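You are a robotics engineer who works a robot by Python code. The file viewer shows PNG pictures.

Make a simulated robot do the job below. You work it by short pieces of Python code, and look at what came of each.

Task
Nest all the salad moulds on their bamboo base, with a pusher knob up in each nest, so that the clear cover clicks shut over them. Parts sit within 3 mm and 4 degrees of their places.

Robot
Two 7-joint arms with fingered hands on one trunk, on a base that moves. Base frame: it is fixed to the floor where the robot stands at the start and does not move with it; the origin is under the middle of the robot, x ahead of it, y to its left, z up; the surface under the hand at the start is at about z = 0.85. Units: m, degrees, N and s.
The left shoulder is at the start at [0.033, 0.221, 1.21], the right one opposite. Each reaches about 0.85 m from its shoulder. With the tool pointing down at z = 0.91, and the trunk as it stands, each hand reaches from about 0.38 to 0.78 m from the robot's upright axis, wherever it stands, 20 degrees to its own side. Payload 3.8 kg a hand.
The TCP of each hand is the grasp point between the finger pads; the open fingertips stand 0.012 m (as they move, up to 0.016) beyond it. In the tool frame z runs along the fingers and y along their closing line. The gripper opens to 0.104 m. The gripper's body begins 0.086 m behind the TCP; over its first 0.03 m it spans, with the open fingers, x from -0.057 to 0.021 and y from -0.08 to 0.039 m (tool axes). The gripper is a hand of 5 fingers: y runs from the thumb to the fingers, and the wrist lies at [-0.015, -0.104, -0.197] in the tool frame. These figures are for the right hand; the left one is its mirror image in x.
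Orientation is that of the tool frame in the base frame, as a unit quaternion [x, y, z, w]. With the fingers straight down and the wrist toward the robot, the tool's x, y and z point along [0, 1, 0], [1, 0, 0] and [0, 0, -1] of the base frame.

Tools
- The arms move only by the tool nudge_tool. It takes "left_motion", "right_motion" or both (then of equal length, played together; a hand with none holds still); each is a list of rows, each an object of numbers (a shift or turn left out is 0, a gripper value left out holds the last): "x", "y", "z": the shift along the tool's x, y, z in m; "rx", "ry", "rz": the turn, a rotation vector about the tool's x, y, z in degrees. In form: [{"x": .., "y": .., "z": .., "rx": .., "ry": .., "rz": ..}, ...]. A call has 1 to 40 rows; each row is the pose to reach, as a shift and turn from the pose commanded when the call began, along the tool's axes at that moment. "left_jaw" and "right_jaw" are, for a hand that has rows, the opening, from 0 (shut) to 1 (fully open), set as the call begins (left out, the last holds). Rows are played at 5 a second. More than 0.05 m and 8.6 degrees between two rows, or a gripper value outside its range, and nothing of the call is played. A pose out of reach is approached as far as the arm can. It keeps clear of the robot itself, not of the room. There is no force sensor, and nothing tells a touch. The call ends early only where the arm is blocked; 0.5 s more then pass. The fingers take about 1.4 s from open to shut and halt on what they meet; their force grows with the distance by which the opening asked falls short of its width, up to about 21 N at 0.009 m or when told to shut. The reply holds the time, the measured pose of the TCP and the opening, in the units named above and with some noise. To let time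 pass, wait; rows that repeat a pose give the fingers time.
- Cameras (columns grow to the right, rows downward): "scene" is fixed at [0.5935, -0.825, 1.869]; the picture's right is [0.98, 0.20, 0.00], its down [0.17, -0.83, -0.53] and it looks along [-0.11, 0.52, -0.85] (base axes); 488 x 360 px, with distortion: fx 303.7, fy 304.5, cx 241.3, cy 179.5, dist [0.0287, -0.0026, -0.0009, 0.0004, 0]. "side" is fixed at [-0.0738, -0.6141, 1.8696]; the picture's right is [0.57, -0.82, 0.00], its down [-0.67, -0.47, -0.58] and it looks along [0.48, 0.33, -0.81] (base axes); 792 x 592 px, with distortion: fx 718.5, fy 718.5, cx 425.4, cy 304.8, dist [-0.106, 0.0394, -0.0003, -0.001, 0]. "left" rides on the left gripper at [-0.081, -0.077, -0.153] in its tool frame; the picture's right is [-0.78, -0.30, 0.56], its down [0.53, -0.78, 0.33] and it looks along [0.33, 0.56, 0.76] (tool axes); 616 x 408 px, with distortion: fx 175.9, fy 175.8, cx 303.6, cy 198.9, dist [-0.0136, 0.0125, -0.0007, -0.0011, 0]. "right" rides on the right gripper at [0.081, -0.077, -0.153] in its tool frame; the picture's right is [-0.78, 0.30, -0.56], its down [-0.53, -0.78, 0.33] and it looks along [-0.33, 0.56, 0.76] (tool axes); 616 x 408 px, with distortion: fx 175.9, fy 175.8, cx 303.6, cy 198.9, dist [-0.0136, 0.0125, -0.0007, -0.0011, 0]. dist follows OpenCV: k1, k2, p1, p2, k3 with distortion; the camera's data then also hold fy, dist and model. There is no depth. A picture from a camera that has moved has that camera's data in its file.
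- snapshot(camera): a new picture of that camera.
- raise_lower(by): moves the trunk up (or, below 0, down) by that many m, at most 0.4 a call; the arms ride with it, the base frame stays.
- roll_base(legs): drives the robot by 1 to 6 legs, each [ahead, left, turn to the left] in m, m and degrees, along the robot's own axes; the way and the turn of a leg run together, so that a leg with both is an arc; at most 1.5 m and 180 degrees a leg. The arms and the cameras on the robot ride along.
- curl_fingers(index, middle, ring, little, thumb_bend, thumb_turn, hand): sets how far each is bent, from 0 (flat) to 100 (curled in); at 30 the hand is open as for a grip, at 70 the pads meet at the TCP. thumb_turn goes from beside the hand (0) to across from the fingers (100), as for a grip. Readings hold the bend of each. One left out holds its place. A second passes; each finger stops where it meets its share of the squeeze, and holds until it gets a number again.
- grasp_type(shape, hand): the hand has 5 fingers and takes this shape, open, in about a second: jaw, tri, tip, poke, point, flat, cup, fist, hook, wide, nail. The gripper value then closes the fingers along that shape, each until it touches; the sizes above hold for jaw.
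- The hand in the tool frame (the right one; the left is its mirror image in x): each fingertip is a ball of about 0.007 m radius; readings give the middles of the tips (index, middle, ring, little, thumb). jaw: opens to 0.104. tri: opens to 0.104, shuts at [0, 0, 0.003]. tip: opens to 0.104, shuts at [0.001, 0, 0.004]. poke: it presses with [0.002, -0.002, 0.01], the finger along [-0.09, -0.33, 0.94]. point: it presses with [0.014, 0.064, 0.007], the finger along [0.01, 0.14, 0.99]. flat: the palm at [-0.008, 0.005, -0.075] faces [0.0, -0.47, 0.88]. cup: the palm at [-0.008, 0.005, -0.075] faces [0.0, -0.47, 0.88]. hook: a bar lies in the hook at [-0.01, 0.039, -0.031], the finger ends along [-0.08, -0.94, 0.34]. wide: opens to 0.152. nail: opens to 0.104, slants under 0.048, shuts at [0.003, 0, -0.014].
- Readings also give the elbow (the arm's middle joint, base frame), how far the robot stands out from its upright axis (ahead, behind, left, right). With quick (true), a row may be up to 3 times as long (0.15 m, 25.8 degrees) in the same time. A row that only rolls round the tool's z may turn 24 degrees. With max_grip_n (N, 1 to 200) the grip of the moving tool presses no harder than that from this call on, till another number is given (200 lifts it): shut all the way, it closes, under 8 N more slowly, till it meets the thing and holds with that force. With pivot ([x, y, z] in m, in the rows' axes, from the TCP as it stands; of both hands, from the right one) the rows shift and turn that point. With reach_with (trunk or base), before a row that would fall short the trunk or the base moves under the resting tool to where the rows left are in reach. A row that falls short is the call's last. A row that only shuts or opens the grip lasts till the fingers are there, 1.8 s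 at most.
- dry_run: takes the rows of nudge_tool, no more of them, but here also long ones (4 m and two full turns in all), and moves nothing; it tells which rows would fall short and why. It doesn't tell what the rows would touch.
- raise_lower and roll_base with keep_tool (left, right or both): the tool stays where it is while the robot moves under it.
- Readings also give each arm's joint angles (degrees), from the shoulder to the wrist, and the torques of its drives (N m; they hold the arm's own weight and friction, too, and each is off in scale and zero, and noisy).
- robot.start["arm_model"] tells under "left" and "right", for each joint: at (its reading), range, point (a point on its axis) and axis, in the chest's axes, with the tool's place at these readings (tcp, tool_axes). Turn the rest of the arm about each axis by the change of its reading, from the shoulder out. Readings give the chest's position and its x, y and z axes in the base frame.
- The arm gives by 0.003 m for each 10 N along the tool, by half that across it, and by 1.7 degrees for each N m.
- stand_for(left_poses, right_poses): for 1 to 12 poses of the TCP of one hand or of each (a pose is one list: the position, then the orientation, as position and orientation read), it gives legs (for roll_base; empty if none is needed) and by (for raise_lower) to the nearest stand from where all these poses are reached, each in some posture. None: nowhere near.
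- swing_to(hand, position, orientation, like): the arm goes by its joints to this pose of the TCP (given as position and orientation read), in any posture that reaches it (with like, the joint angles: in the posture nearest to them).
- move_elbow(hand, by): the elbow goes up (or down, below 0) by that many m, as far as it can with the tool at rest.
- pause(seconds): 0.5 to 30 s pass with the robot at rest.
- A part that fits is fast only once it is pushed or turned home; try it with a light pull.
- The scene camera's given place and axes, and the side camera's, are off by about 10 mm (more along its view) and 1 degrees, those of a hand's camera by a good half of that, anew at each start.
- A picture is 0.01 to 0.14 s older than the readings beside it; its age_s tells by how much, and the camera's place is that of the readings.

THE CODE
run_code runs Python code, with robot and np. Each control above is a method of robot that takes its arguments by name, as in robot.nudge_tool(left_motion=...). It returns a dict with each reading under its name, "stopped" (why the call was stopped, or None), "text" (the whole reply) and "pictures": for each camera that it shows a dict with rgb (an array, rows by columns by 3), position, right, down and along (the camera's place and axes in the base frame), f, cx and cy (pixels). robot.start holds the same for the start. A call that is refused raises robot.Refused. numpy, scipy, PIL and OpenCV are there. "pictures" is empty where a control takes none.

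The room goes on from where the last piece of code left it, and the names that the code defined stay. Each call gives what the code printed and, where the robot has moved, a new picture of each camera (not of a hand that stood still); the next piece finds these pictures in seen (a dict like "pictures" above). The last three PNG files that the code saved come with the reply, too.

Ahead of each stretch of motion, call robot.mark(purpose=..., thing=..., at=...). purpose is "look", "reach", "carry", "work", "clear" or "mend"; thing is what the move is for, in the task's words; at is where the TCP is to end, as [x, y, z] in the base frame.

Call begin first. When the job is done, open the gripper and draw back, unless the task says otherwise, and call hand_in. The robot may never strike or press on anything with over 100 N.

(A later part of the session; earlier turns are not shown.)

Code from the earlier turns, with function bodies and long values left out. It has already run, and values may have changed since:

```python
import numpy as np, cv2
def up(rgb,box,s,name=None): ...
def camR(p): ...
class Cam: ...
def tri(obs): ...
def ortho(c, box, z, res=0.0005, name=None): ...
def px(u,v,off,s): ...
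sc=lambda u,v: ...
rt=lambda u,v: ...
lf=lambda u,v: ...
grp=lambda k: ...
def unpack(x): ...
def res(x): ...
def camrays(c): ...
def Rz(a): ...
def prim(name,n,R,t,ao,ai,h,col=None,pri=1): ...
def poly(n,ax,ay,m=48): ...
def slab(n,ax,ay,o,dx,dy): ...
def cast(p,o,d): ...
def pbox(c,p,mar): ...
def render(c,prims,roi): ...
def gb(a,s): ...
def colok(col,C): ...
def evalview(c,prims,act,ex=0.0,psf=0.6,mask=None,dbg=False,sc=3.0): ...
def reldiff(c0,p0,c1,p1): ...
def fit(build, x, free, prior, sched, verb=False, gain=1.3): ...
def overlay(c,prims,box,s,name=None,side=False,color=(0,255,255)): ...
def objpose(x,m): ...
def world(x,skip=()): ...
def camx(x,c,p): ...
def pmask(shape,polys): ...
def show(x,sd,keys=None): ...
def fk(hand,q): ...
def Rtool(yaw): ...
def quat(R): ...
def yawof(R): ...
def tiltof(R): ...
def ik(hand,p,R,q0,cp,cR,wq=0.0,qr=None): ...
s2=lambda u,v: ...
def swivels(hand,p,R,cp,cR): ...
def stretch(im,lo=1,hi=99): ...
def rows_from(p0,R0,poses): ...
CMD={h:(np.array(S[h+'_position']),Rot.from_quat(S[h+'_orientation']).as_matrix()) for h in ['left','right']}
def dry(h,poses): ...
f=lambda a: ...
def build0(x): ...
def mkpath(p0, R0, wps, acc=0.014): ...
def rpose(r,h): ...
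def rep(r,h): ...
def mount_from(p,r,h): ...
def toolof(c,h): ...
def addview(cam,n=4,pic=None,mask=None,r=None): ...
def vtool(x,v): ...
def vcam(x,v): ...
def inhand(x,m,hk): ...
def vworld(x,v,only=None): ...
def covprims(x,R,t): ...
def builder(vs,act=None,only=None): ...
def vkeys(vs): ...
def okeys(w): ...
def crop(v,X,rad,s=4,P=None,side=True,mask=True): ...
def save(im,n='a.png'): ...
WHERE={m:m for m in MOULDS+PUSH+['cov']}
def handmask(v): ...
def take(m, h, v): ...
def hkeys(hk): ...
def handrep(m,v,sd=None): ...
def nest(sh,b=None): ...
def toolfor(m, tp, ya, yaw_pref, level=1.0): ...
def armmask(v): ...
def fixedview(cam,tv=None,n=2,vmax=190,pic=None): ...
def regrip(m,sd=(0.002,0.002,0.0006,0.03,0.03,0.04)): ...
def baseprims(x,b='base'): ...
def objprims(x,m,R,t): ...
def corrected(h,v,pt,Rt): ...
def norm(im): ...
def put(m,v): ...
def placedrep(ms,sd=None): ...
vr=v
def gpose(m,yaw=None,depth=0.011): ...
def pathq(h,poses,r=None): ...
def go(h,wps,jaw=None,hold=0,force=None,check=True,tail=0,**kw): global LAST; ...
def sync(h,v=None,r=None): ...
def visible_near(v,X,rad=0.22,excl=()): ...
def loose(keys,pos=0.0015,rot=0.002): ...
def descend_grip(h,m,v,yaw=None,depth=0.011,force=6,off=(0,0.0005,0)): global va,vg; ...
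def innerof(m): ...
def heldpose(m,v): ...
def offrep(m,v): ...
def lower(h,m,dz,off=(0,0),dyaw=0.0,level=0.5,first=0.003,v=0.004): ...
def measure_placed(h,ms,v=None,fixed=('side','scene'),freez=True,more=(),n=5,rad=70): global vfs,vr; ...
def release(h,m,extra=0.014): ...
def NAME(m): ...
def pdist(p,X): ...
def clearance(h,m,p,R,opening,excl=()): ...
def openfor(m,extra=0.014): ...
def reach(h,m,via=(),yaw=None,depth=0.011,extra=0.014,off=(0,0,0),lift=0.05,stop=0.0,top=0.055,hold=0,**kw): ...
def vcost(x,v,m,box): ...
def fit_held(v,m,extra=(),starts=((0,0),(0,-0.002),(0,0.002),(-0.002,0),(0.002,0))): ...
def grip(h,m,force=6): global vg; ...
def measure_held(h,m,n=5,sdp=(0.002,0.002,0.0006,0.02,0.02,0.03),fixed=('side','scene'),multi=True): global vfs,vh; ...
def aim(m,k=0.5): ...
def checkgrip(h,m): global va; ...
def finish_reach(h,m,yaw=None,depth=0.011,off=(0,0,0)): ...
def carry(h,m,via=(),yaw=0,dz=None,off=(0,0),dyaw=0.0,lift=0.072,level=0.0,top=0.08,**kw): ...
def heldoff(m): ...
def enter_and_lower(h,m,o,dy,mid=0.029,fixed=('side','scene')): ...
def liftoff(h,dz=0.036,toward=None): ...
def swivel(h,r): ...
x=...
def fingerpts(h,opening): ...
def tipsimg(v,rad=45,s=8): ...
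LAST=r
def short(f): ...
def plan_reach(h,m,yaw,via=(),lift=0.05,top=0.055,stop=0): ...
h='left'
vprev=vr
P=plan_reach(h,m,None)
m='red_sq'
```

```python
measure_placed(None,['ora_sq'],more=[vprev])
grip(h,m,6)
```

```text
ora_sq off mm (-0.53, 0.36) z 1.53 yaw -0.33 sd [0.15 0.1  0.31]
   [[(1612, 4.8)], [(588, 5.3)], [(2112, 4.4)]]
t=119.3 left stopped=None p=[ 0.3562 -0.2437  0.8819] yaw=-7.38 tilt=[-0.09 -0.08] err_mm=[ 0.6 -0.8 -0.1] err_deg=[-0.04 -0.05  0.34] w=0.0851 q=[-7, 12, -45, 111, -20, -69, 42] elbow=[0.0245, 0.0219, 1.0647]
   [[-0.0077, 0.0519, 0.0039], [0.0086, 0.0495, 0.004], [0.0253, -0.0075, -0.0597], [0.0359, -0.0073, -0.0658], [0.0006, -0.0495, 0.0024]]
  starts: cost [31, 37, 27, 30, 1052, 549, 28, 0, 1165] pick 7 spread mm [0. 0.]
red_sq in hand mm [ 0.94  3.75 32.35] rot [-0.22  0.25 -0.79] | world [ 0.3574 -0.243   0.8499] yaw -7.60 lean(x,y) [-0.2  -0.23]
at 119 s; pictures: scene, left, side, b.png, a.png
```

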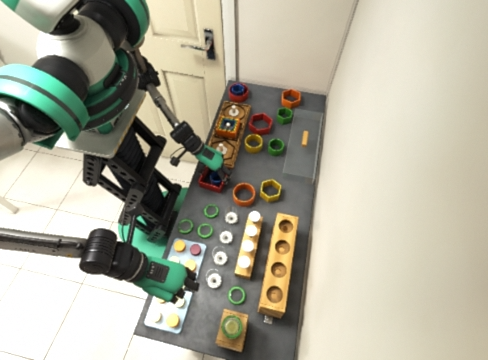

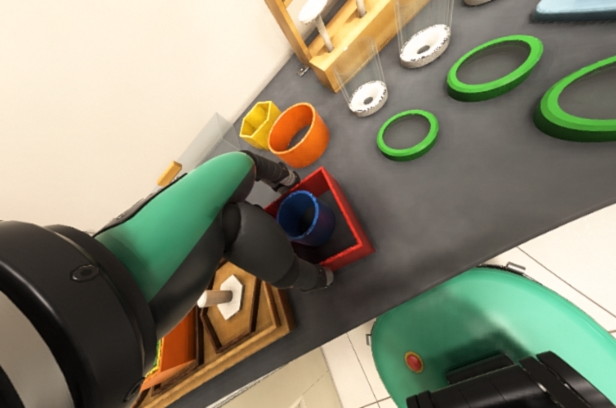

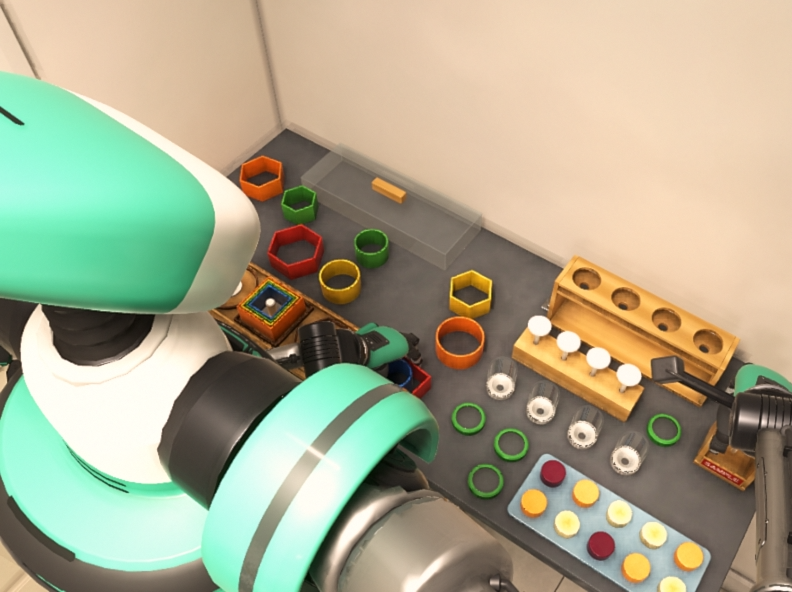

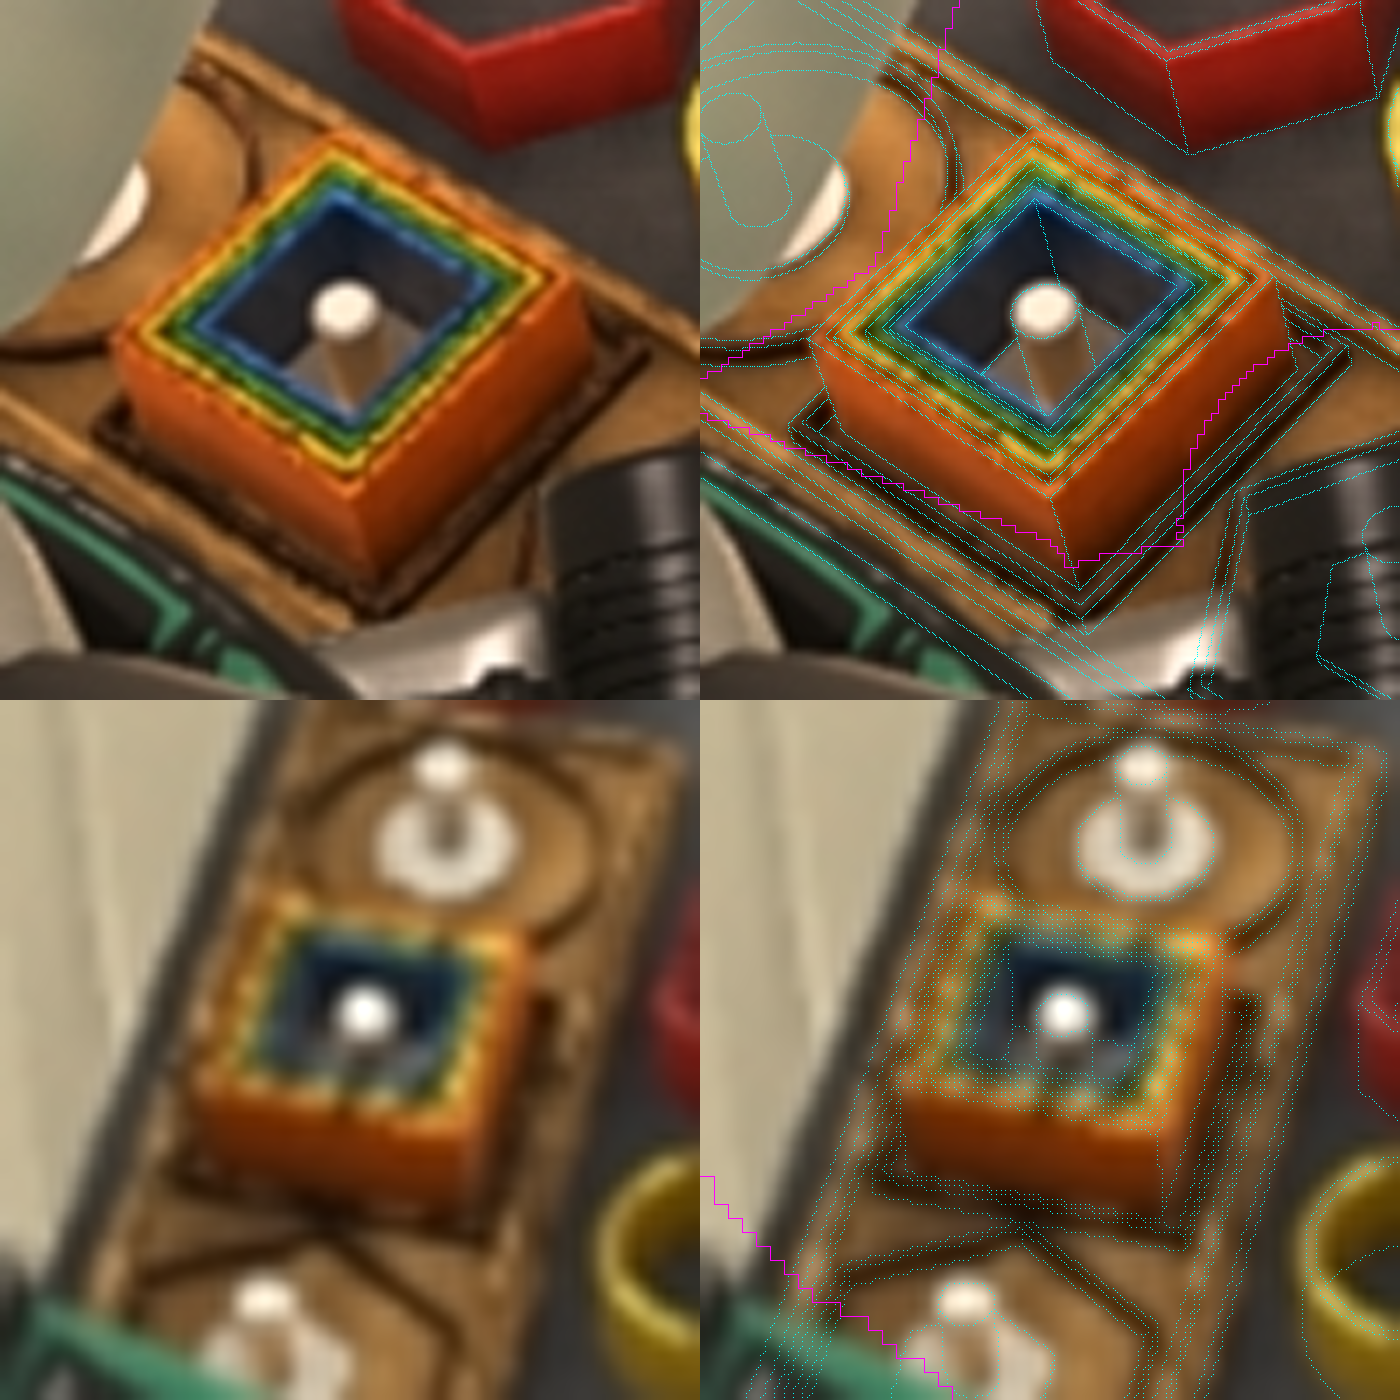

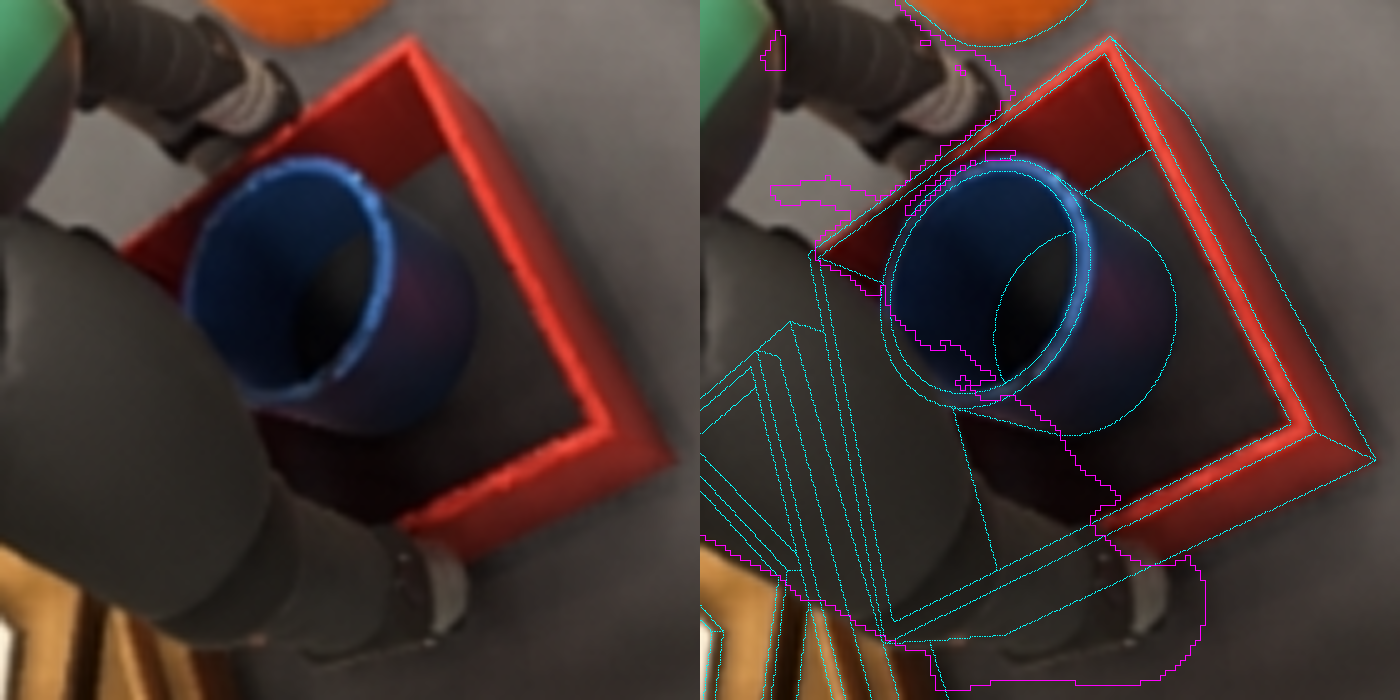

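```python
o,dy=aim(m,0.5); print(o,dy)
r=carry(h,m,[],yaw=0,off=o,dyaw=dy,lift=0.08,top=0.075)
print(swivel(h,LAST))
measure_held(h,m)
```

```text
(np.float64(-0.000264605149661451), np.float64(0.00018172563130896277)) -0.16525902161365114
  to [0.3499 0.004  0.9444] -0.71
t=122.6 left stopped=None p=[0.3509 0.0025 0.9445] yaw=-0.65 tilt=[ 0.16 -0.  ] err_mm=[ 1.  -1.5  0.1] err_deg=[ 0.16 -0.    0.06] w=0.0874 q=[-30, 42, -6, 134, 12, -61, 35] elbow=[-0.0413, 0.174, 1.1526]
(49.5, 0.271)
  starts: cost [21, 171, 895, 13, 885, 508, 122, 0, 919] pick 7 spread mm [0.  0.1]
hand only:  bottom off nest mm [-2.02  1.22 44.84] yaw 0.04 lean [ 0.73 -1.84]
red_sq in hand mm [ 1.07  2.61 32.47] rot [ 0.44  1.29 -0.81] | world [0.3517 0.0058 0.9122] yaw -0.79 lean(x,y) [ 0.85 -1.69] sd [0.32 0.33 0.39 0.29 0.4  0.2 ]
  bottom off nest mm [-2.16  1.1  44.94] yaw 0.02 lean [ 0.85 -1.69]
  view shift [-0.86  1.1   0.7  -0.03 -0.09  0.04] [(1866, 4.6), (1298, 5.7), (349, 18.2)]
  sync: actual-cmd mm [-0.7  0.6  0.3] deg [0.16 0.04 0.14]
at 123 s; pictures: scene, left, side, a.png
```

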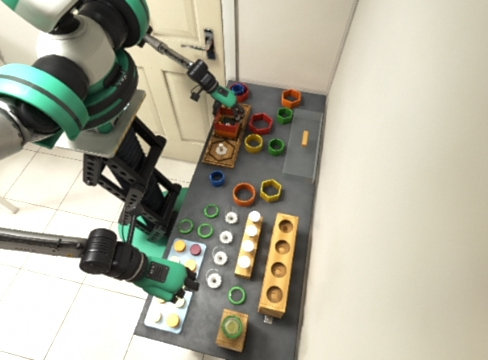

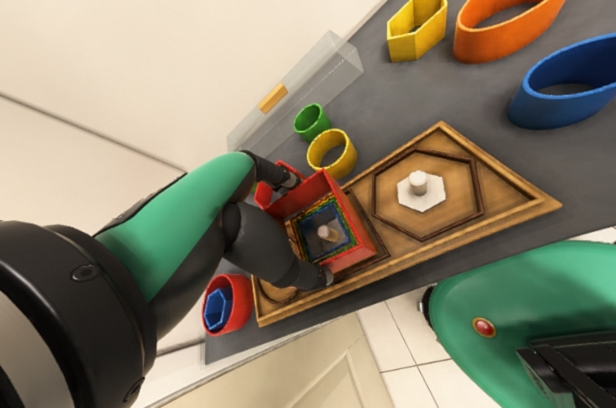

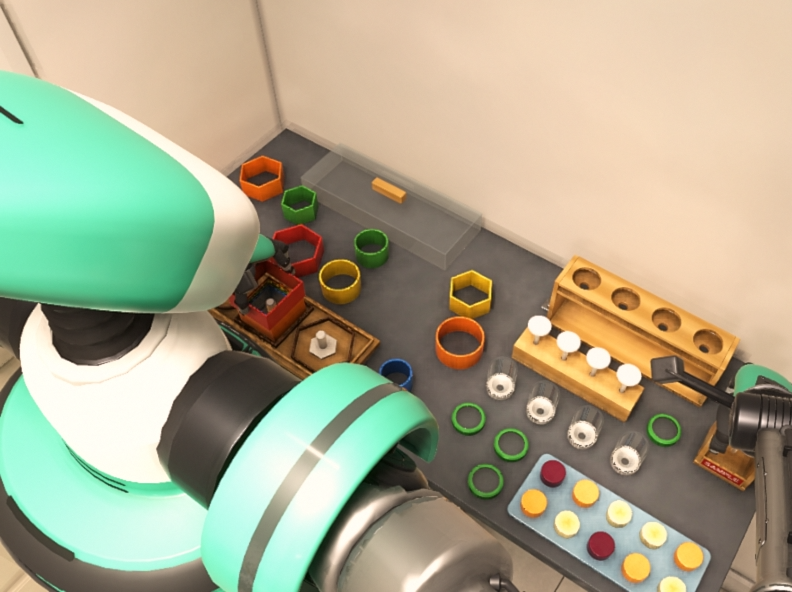

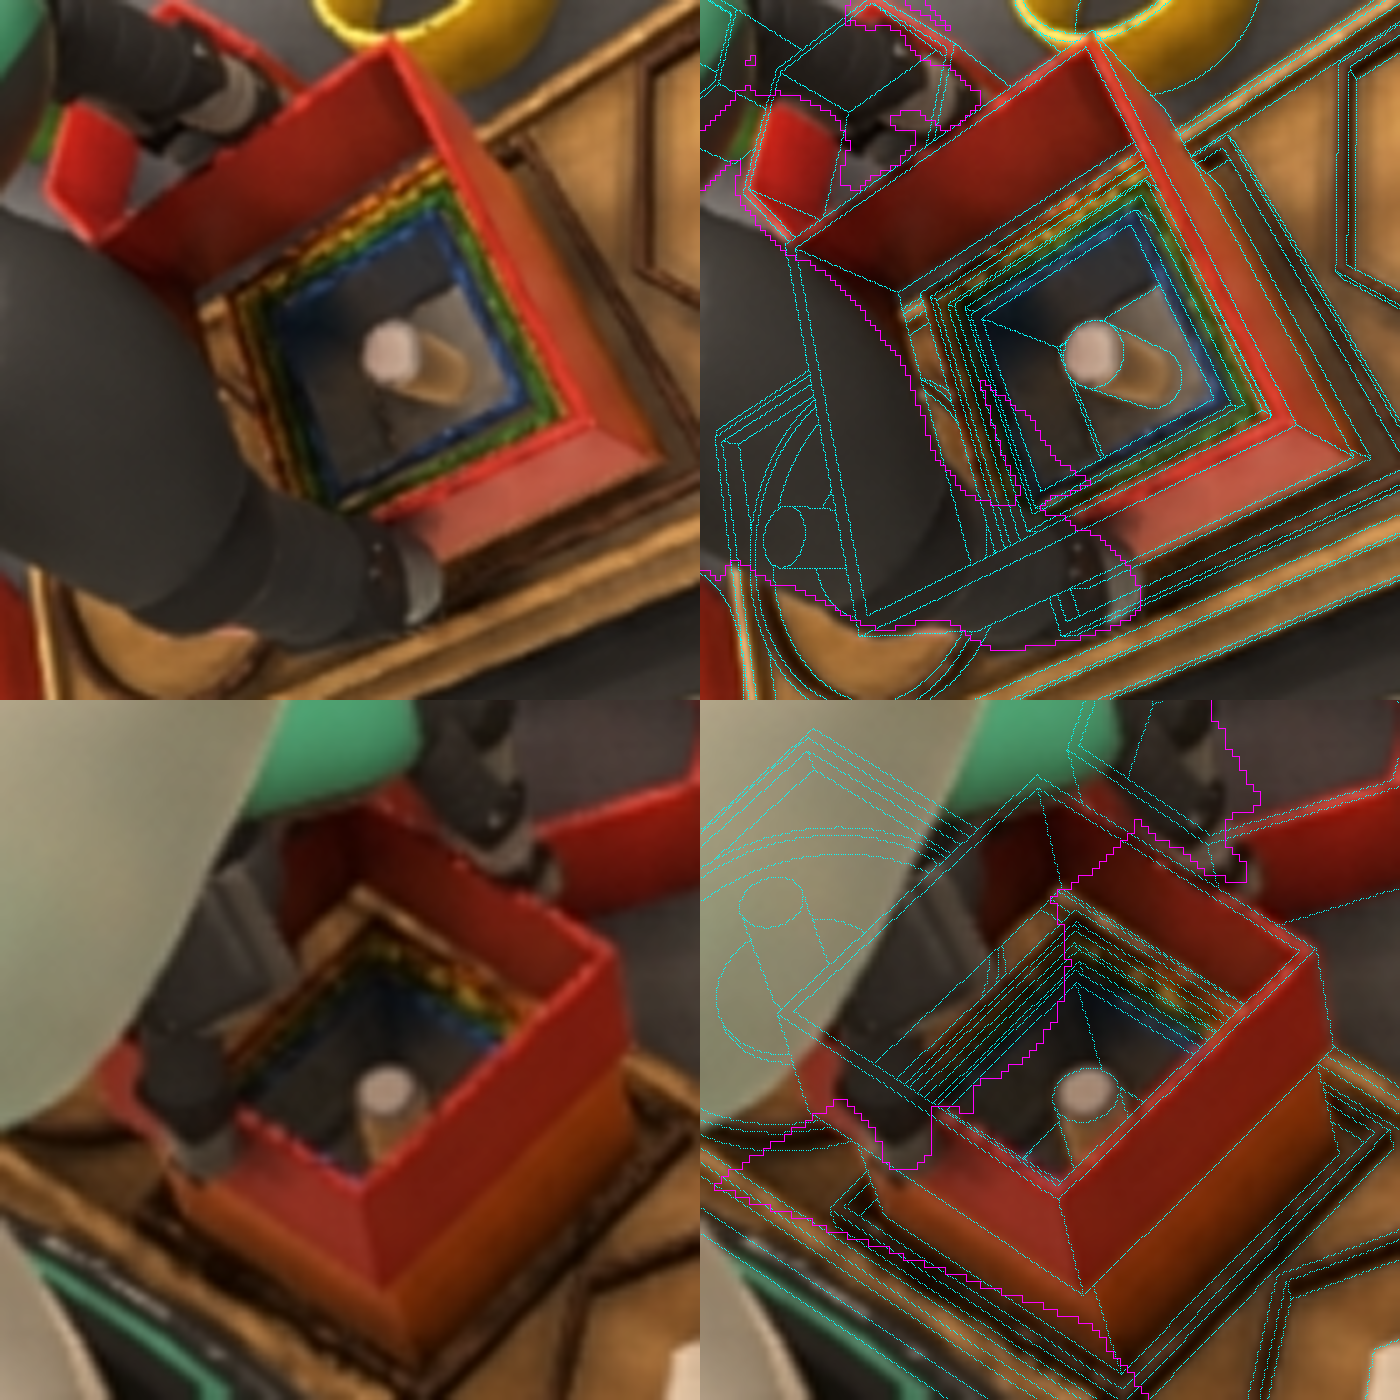

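```python
def step_down(h,m,dz,o,dy,level=0.8,v=0.005,fixed=('side','scene'),k=1.0):
    z0=x[WHERE[m]+'2']
    d=heldoff(m)
    oo=(o[0]+(1-k)*(d[0]-o[0]),o[1]+(1-k)*(d[1]-o[1]))
    lower(h,m,dz,off=oo,dyaw=dy,level=level,v=v)
    measure_held(h,m,sdp=(0.001,0.001,0.002,0.015,0.015,0.01),multi=False,n=4,fixed=fixed)
    d=heldoff(m)
    ok=abs(x[WHERE[m]+'2']-z0)<0.0016 and d[2]<dz+0.003
    print('free' if ok else 'DID NOT GO FREELY',np.round(np.array(d)*1000,2))
    return ok
print(heldoff(m))
ok=step_down(h,m,0.029,o,dy,level=0.6,k=0.9)
if ok: ok=step_down(h,m,0.010,o,dy,level=0.5,k=0.8,v=0.007)
```

```text
[-0.0022  0.0011  0.0449]
  move mm [  1.41  -0.24 -15.95] deg [-1.01 -0.51 -0.18]
t=124.1 left stopped=None p=[0.3529 0.0031 0.9293] yaw=-0.56 tilt=[-0.73 -0.56] err_mm=[ 1.7 -0.7  0.8] err_deg=[ 0.27 -0.05  0.32] w=0.0874 q=[-30, 41, -6, 131, 11, -57, 35] elbow=[-0.0485, 0.167, 1.1489]
hand only:  bottom off nest mm [ 0.68 -0.47 29.18] yaw 0.06 lean [ 0.26 -0.9 ]
red_sq in hand mm [ 1.36  2.58 32.53] rot [ 0.77  1.61 -0.95] | world [0.3544 0.0043 0.8966] yaw -0.70 lean(x,y) [ 0.46 -0.97] sd [0.3  0.39 0.48 0.34 0.38 0.2 ]
  bottom off nest mm [ 0.51 -0.41 29.35] yaw 0.11 lean [ 0.46 -0.97]
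  view shift [-0.85  2.17 -0.21 -0.02 -0.06 -0.02] [(1716, 4.4), (1257, 4.8), (269, 17.5)]
  sync: actual-cmd mm [ 0.2 -0.3  0.6] deg [ 0.13 -0.15  0.27]
free [ 0.51 -0.41 29.35]
  move mm [ -0.75   0.77 -19.36] deg [-0.48 -0.23 -0.28]
t=125.3 left stopped=None p=[0.3532 0.0041 0.9082] yaw=-1.13 tilt=[-1.3  -0.64] err_mm=[ 2.7 -0.4 -1. ] err_deg=[0.18 0.11 0.01] w=0.0874 q=[-30, 40, -8, 128, 10, -54, 34] elbow=[-0.0484, 0.1689, 1.1497]
hand only:  bottom off nest mm [-0.37  0.91  9.78] yaw -0.43 lean [ 0.57 -1.22]
red_sq in hand mm [ 1.54  1.99 32.55] rot [ 0.89  2.27 -0.9 ] | world [0.3534 0.0056 0.8769] yaw -1.22 lean(x,y) [ 0.36 -1.13] sd [0.31 0.25 0.37 0.3  0.39 0.18]
  bottom off nest mm [-0.44  0.88  9.63] yaw -0.41 lean [ 0.36 -1.13]
  view shift [-1.77  1.14 -1.3  -0.   -0.13  0.  ] [(1776, 4.5), (1065, 5.8), (119, 4.6)]
  sync: actual-cmd mm [0.5 0.3 0.1] deg [ 0.11 -0.08  0.07]
free [-0.44  0.88  9.63]
at 125 s; pictures: scene, left, side, a.png
```

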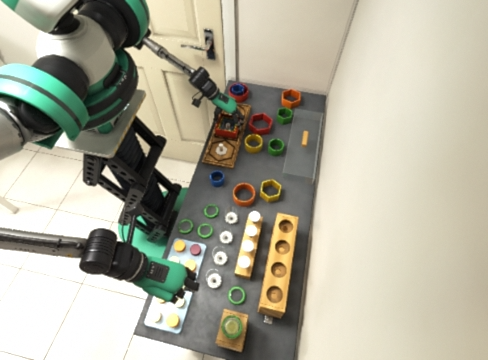

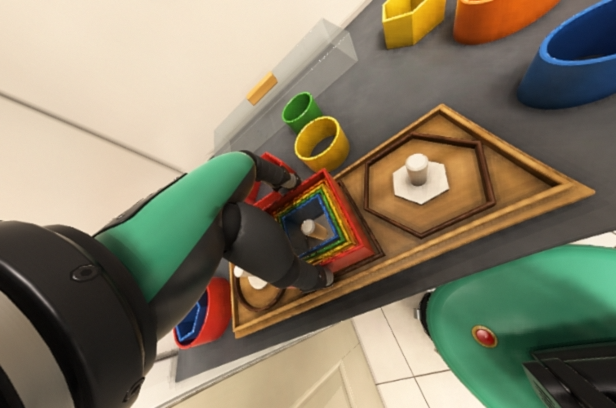

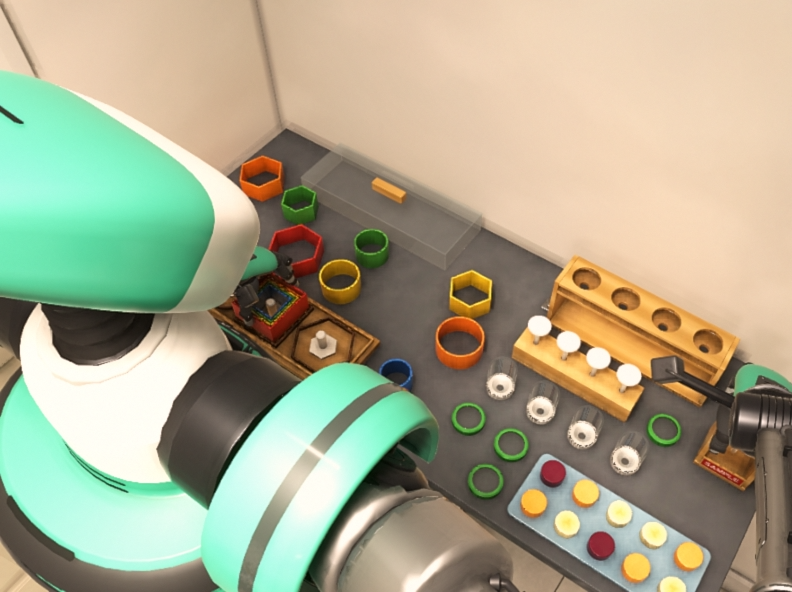

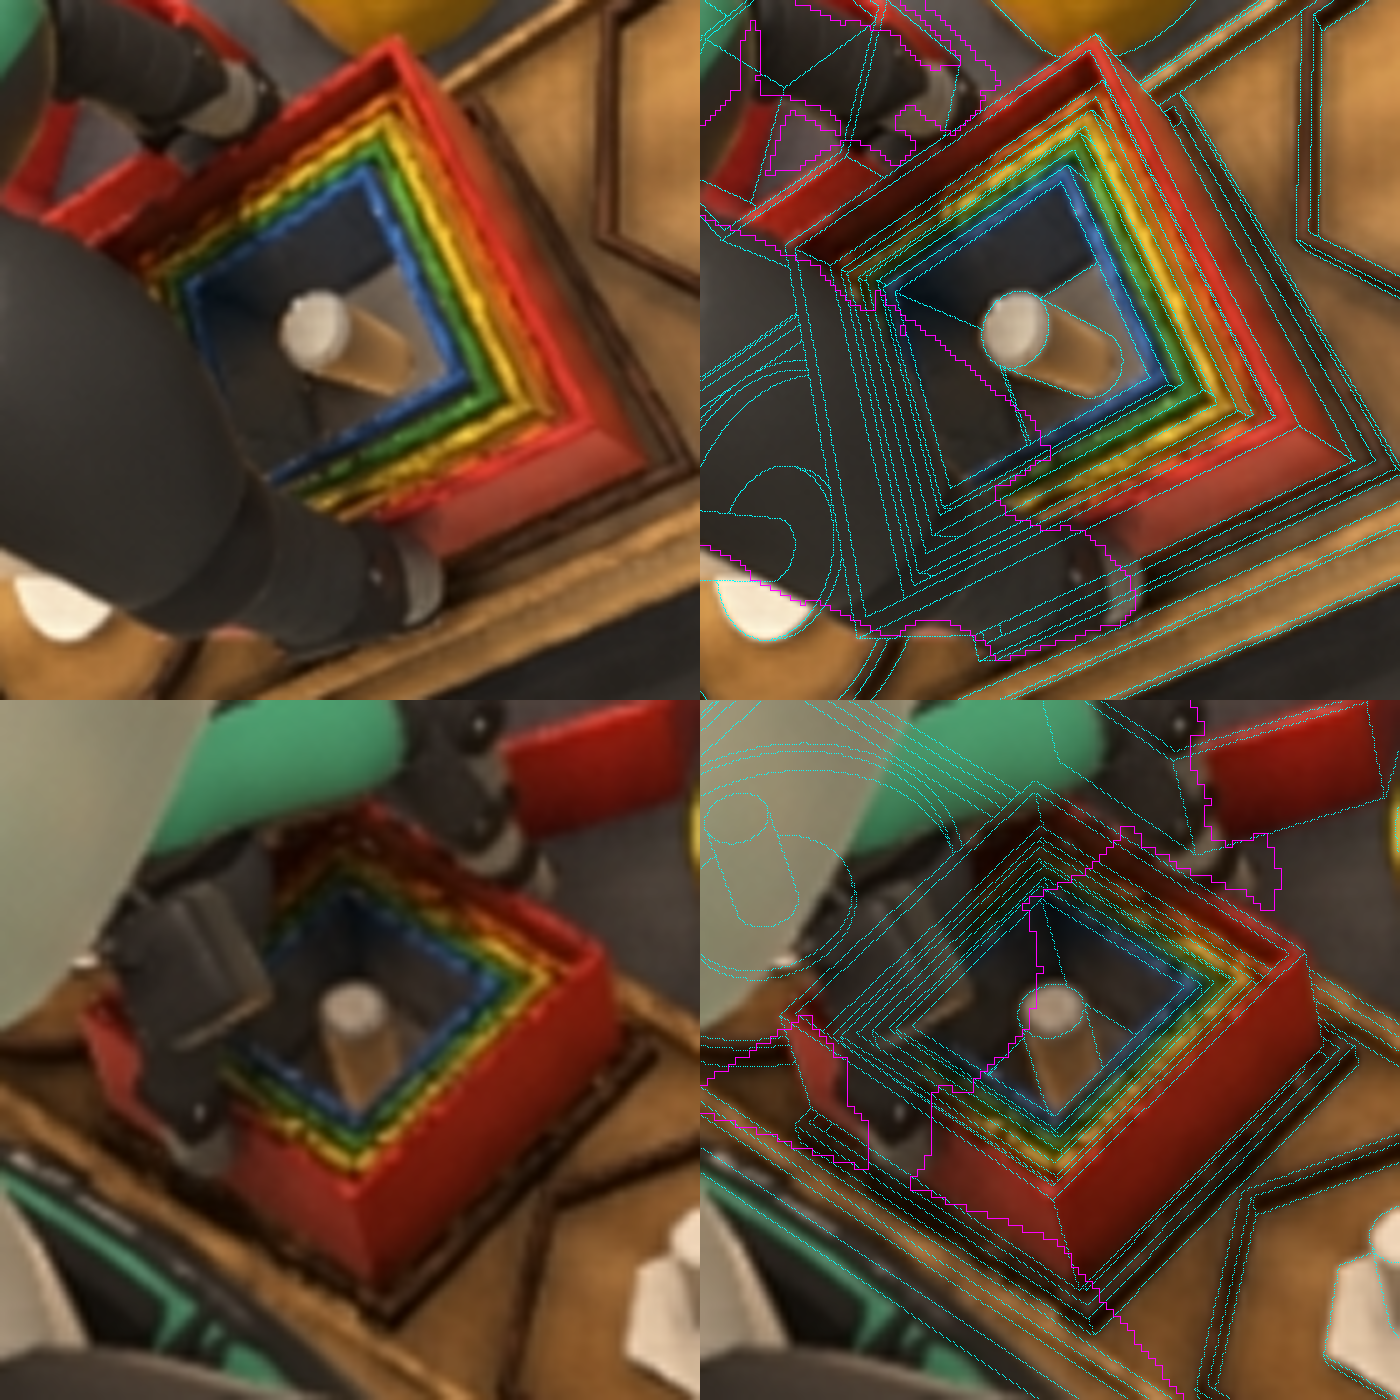

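```python
ok=step_down(h,m,0.0,(0,0),0.0,level=0.5,k=0.7,v=0.004)
```

```text
move mm [ 0.21 -0.31 -9.63] deg [-0.57 -0.18  0.41]
t=126.6 left stopped=None p=[0.3527 0.0045 0.9001] yaw=-0.63 tilt=[-2.03 -1.04] err_mm=[2.1 0.2 0.4] err_deg=[ 0.   -0.05  0.09] w=0.0874 q=[-30, 40, -8, 126, 10, -52, 35] elbow=[-0.0507, 0.1641, 1.1481]
hand only:  bottom off nest mm [-0.5   0.65  0.9 ] yaw -0.01 lean [ 0.19 -0.55]
red_sq in hand mm [ 2.02  2.33 31.7 ] rot [ 0.84  2.59 -0.74] | world [0.3536 0.0055 0.8681] yaw -0.88 lean(x,y) [ 0.05 -0.72] sd [0.37 0.44 0.59 0.38 0.5  0.18]
  bottom off nest mm [-0.26  0.82  0.85] yaw -0.07 lean [ 0.05 -0.72]
  view shift [-0.76  1.22 -0.31 -0.02 -0.16  0.02] [(1685, 4.8), (1005, 4.9), (139, 4.4)]
  sync: actual-cmd mm [-0.   0.4  0.1] deg [-0.06 -0.13  0.15]
free [-0.26  0.82  0.85]
at 127 s; pictures: scene, left, side, a.png
```

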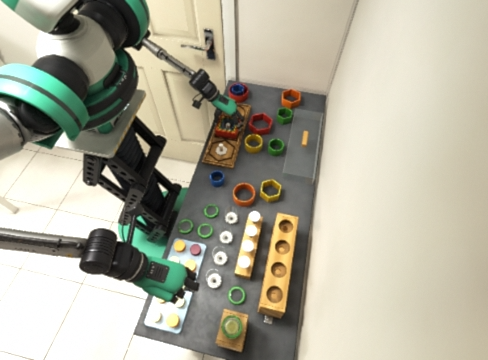

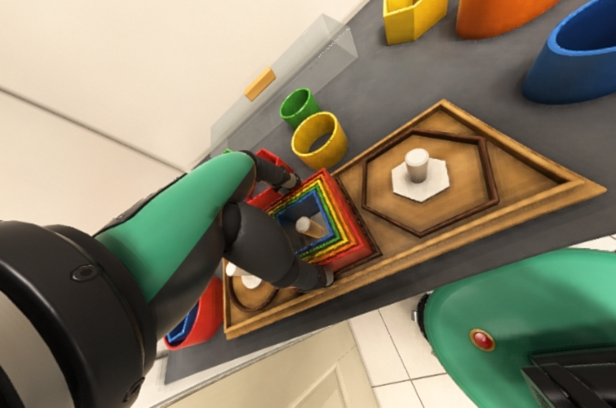

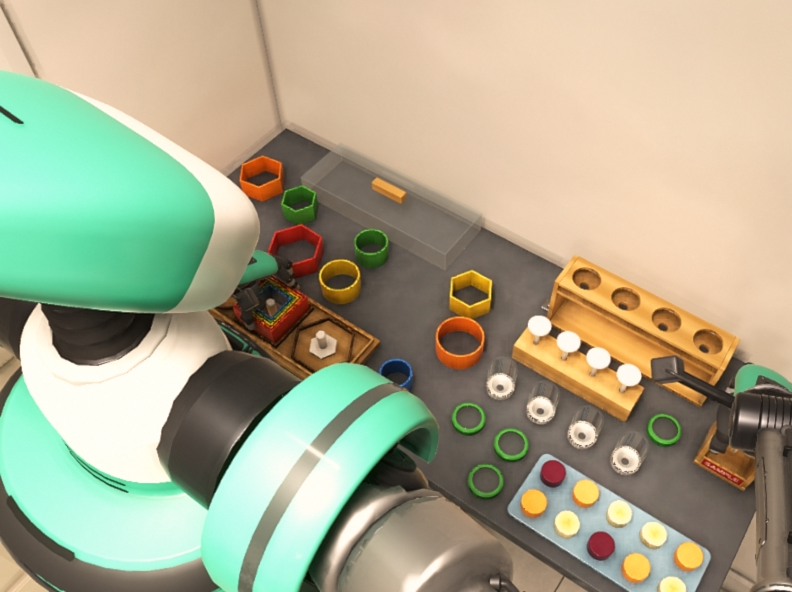

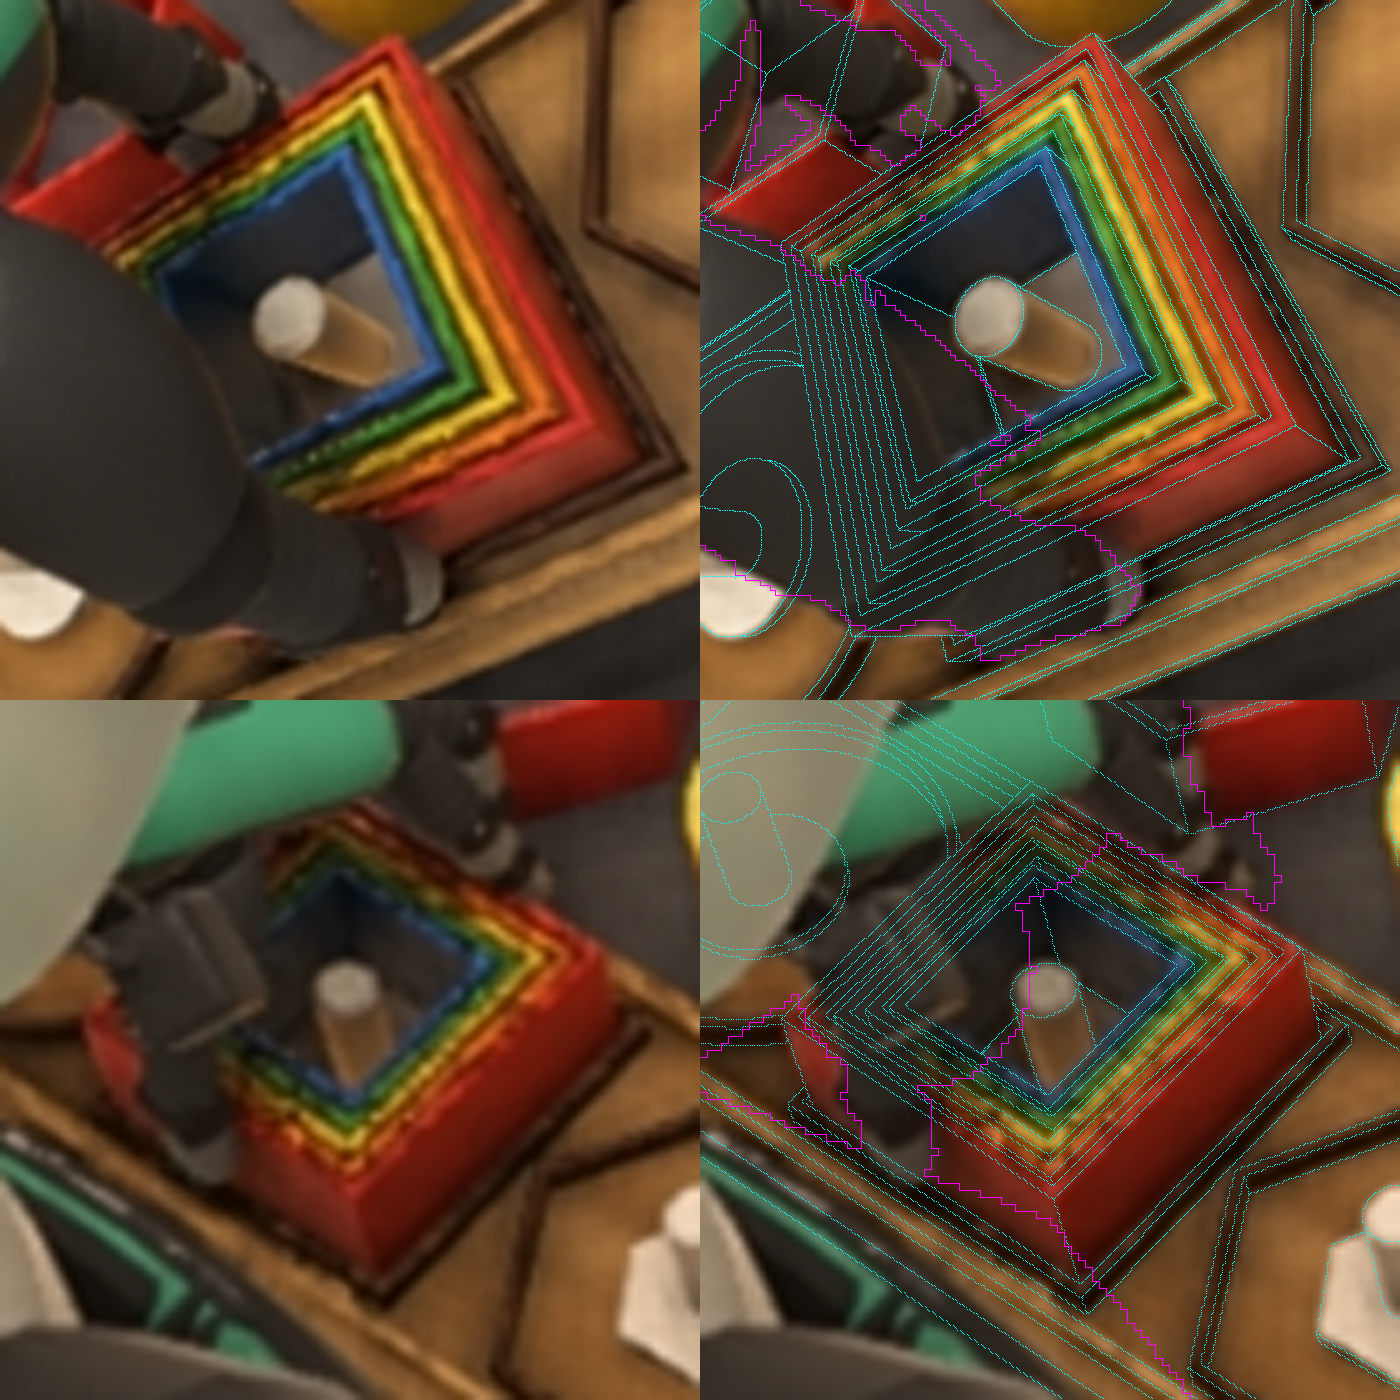

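```python
print(short(liftoff))
release(h,m)
measure_placed(h,[m])
sync(h,vr); vprev=vr
m='blu_cir'
for yaw in (0,-10,-20):
    print(yaw,clearance(h,m,*gpose(m,yaw),openfor(m,0.016)))
```

```text
CMD h <B_SUBSCR > <UNPACK_SEQUENCE 2> ->p, R p 0 0 dz <LIST 3> <B_OP +> R 0.022 0 <TUPLE 4> <LIST 1> ->w 
 go + NULL h, w <CALL 2> <RETURN_VALUE >
t=131.7 left stopped=None p=[0.3528 0.0045 0.8998] yaw=-0.63 tilt=[-2.03 -1.04] err_mm=[2.2 0.2 0.1] err_deg=[-0.01 -0.03  0.08] w=0.0973 q=[-30, 40, -8, 126, 10, -52, 35] elbow=[-0.0507, 0.1641, 1.1481]
  red_sq off mm (-1.09, 0.42) z 1.72 yaw -0.01 sd [0.14 0.12 0.34]
   [[(1782, 4.5)], [(1040, 4.5)], [(107, 4.1)]]
  sync: actual-cmd mm [ 0.1  0.3 -0.1] deg [-0.06 -0.07  0.17]
0 [(26.8, 'ora_cir'), (52.1, 'base'), (57.9, 'lip')]
-10 [(24.8, 'ora_cir'), (54.4, 'base'), (59.2, 'lip')]
-20 [(24.1, 'ora_cir'), (47.4, 'base'), (51.6, 'lip')]
at 132 s; pictures: scene, left, side, b.png
```

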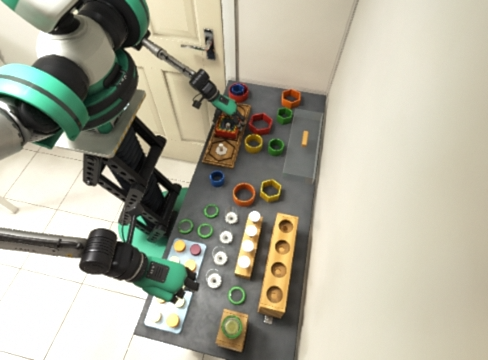

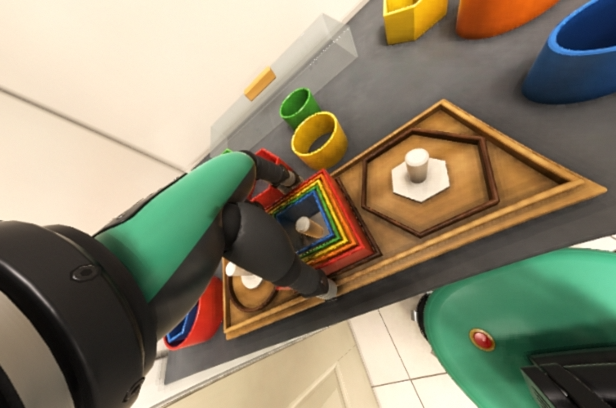

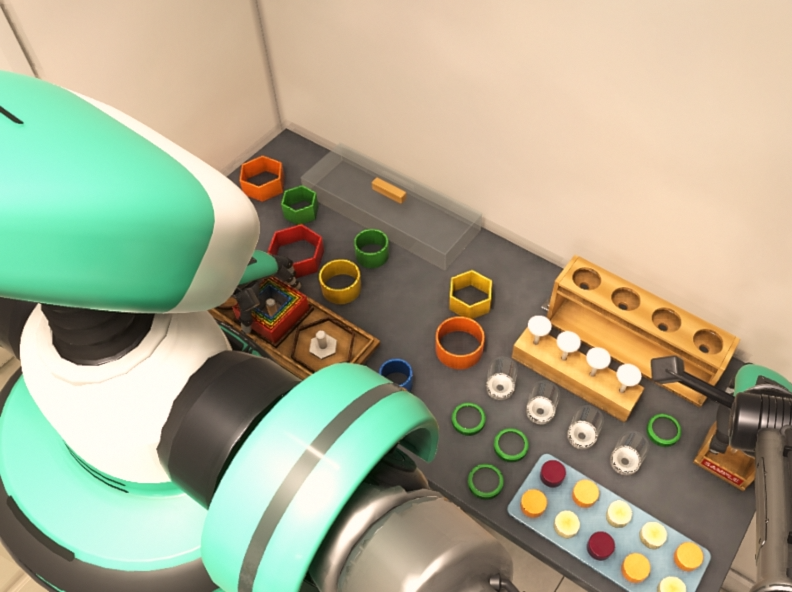

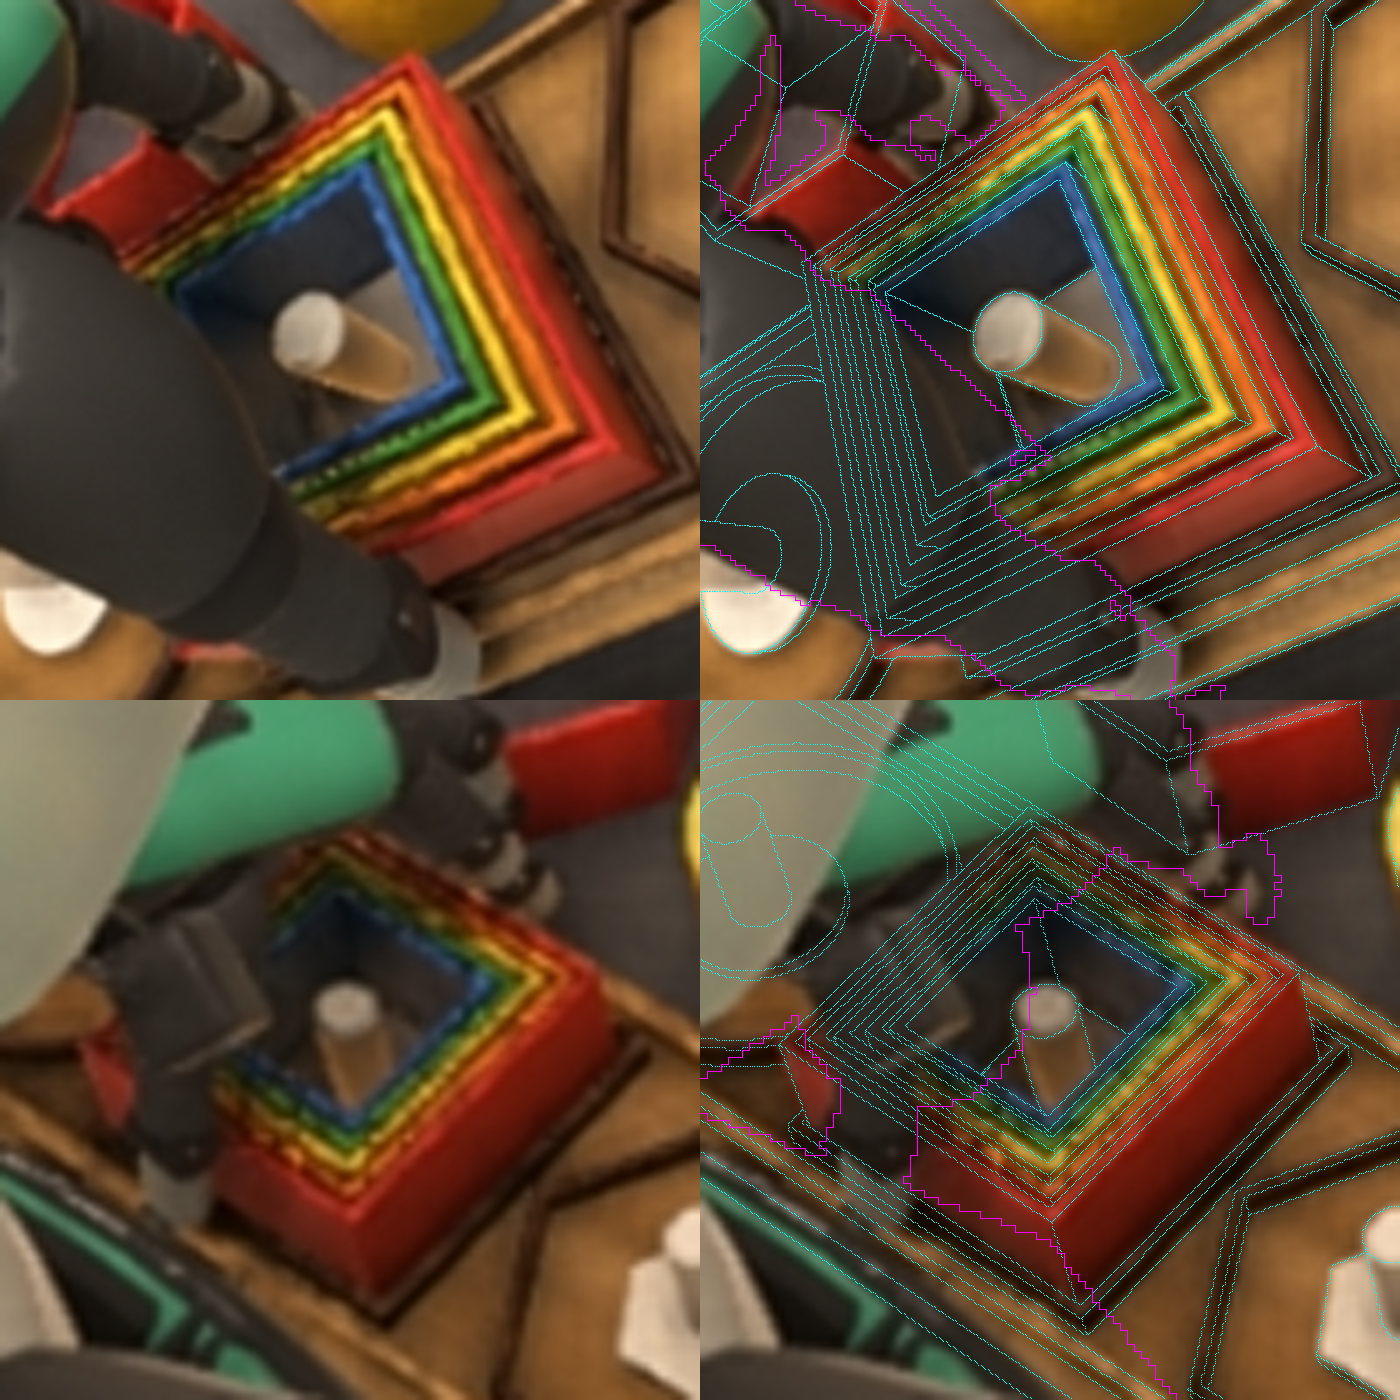

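```python
r=robot.snapshot(camera='left')
print(LAST['left_fingertips'])
print({k:v for k,v in LAST.items() if k.startswith('left') and k not in('left_fingertips',)})
print(short(release))
v=addview(h,3)
save(crop(v,CMD[h][0]+[0.03,0,0.0],45,8))
```

```text
[[-0.0084, 0.057, 0.0025], [0.0075, 0.0575, 0.0038], [0.0257, -0.0073, -0.0548], [0.0361, -0.0085, -0.0617], [0.0005, -0.0587, 0.0028]]
{'left_position': [0.3528, 0.0045, 0.8998], 'left_orientation': [0.711, 0.703, -0.006, 0.019], 'left_width': 0.0973, 'left_shape': 'tri', 'left_bend': [31.0, 31.0, 95.0, 96.0, 34.0, 97.0], 'left_joint angles': [-30.4, 39.6, -7.9, 126.1, 9.7, -51.5, 34.7], 'left_joint torques': [2.44, 6.63, 2.51, 7.07, -0.35, 0.32, 0.06], 'left_elbow': [-0.0507, 0.1641, 1.1481], "left joints allow a turn about the tool's z of": [230.0, -70.0]}

 robot mark + NULL|self 'clear' NAME + NULL m <CALL 1> CMD h <B_SUBSCR > 0 <B_SUBSCR > <LIST 0> (0, 0, 0.06) <LIST_EXTEND 1> <B_OP +> tolist + NULL|self <CALL 0> ('purpose', 'thing', 'at') <CALL_KW 3> 
 2 m startswith + NULL|self 'pu' <CALL 1> <TO_BOOL > <POP_JUMP_IF_FALSE to L1> x 'kr' <B_SUBSCR > 0.003 <B_OP +> <JUMP_FORWARD to L2> x 'a_' m None 3 <B_SLICE > <B_OP +> <B_SUBSCR > <B_OP *> ->wd 
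 go + NULL h None wd, extra <B_OP +> ('jaw',) <CALL_KW 3> put + NULL m vh <CALL 2> ->w FZ x w '.z' <B_OP +> -> <RETURN_CONST None>
at 132 s; pictures: a.png
```

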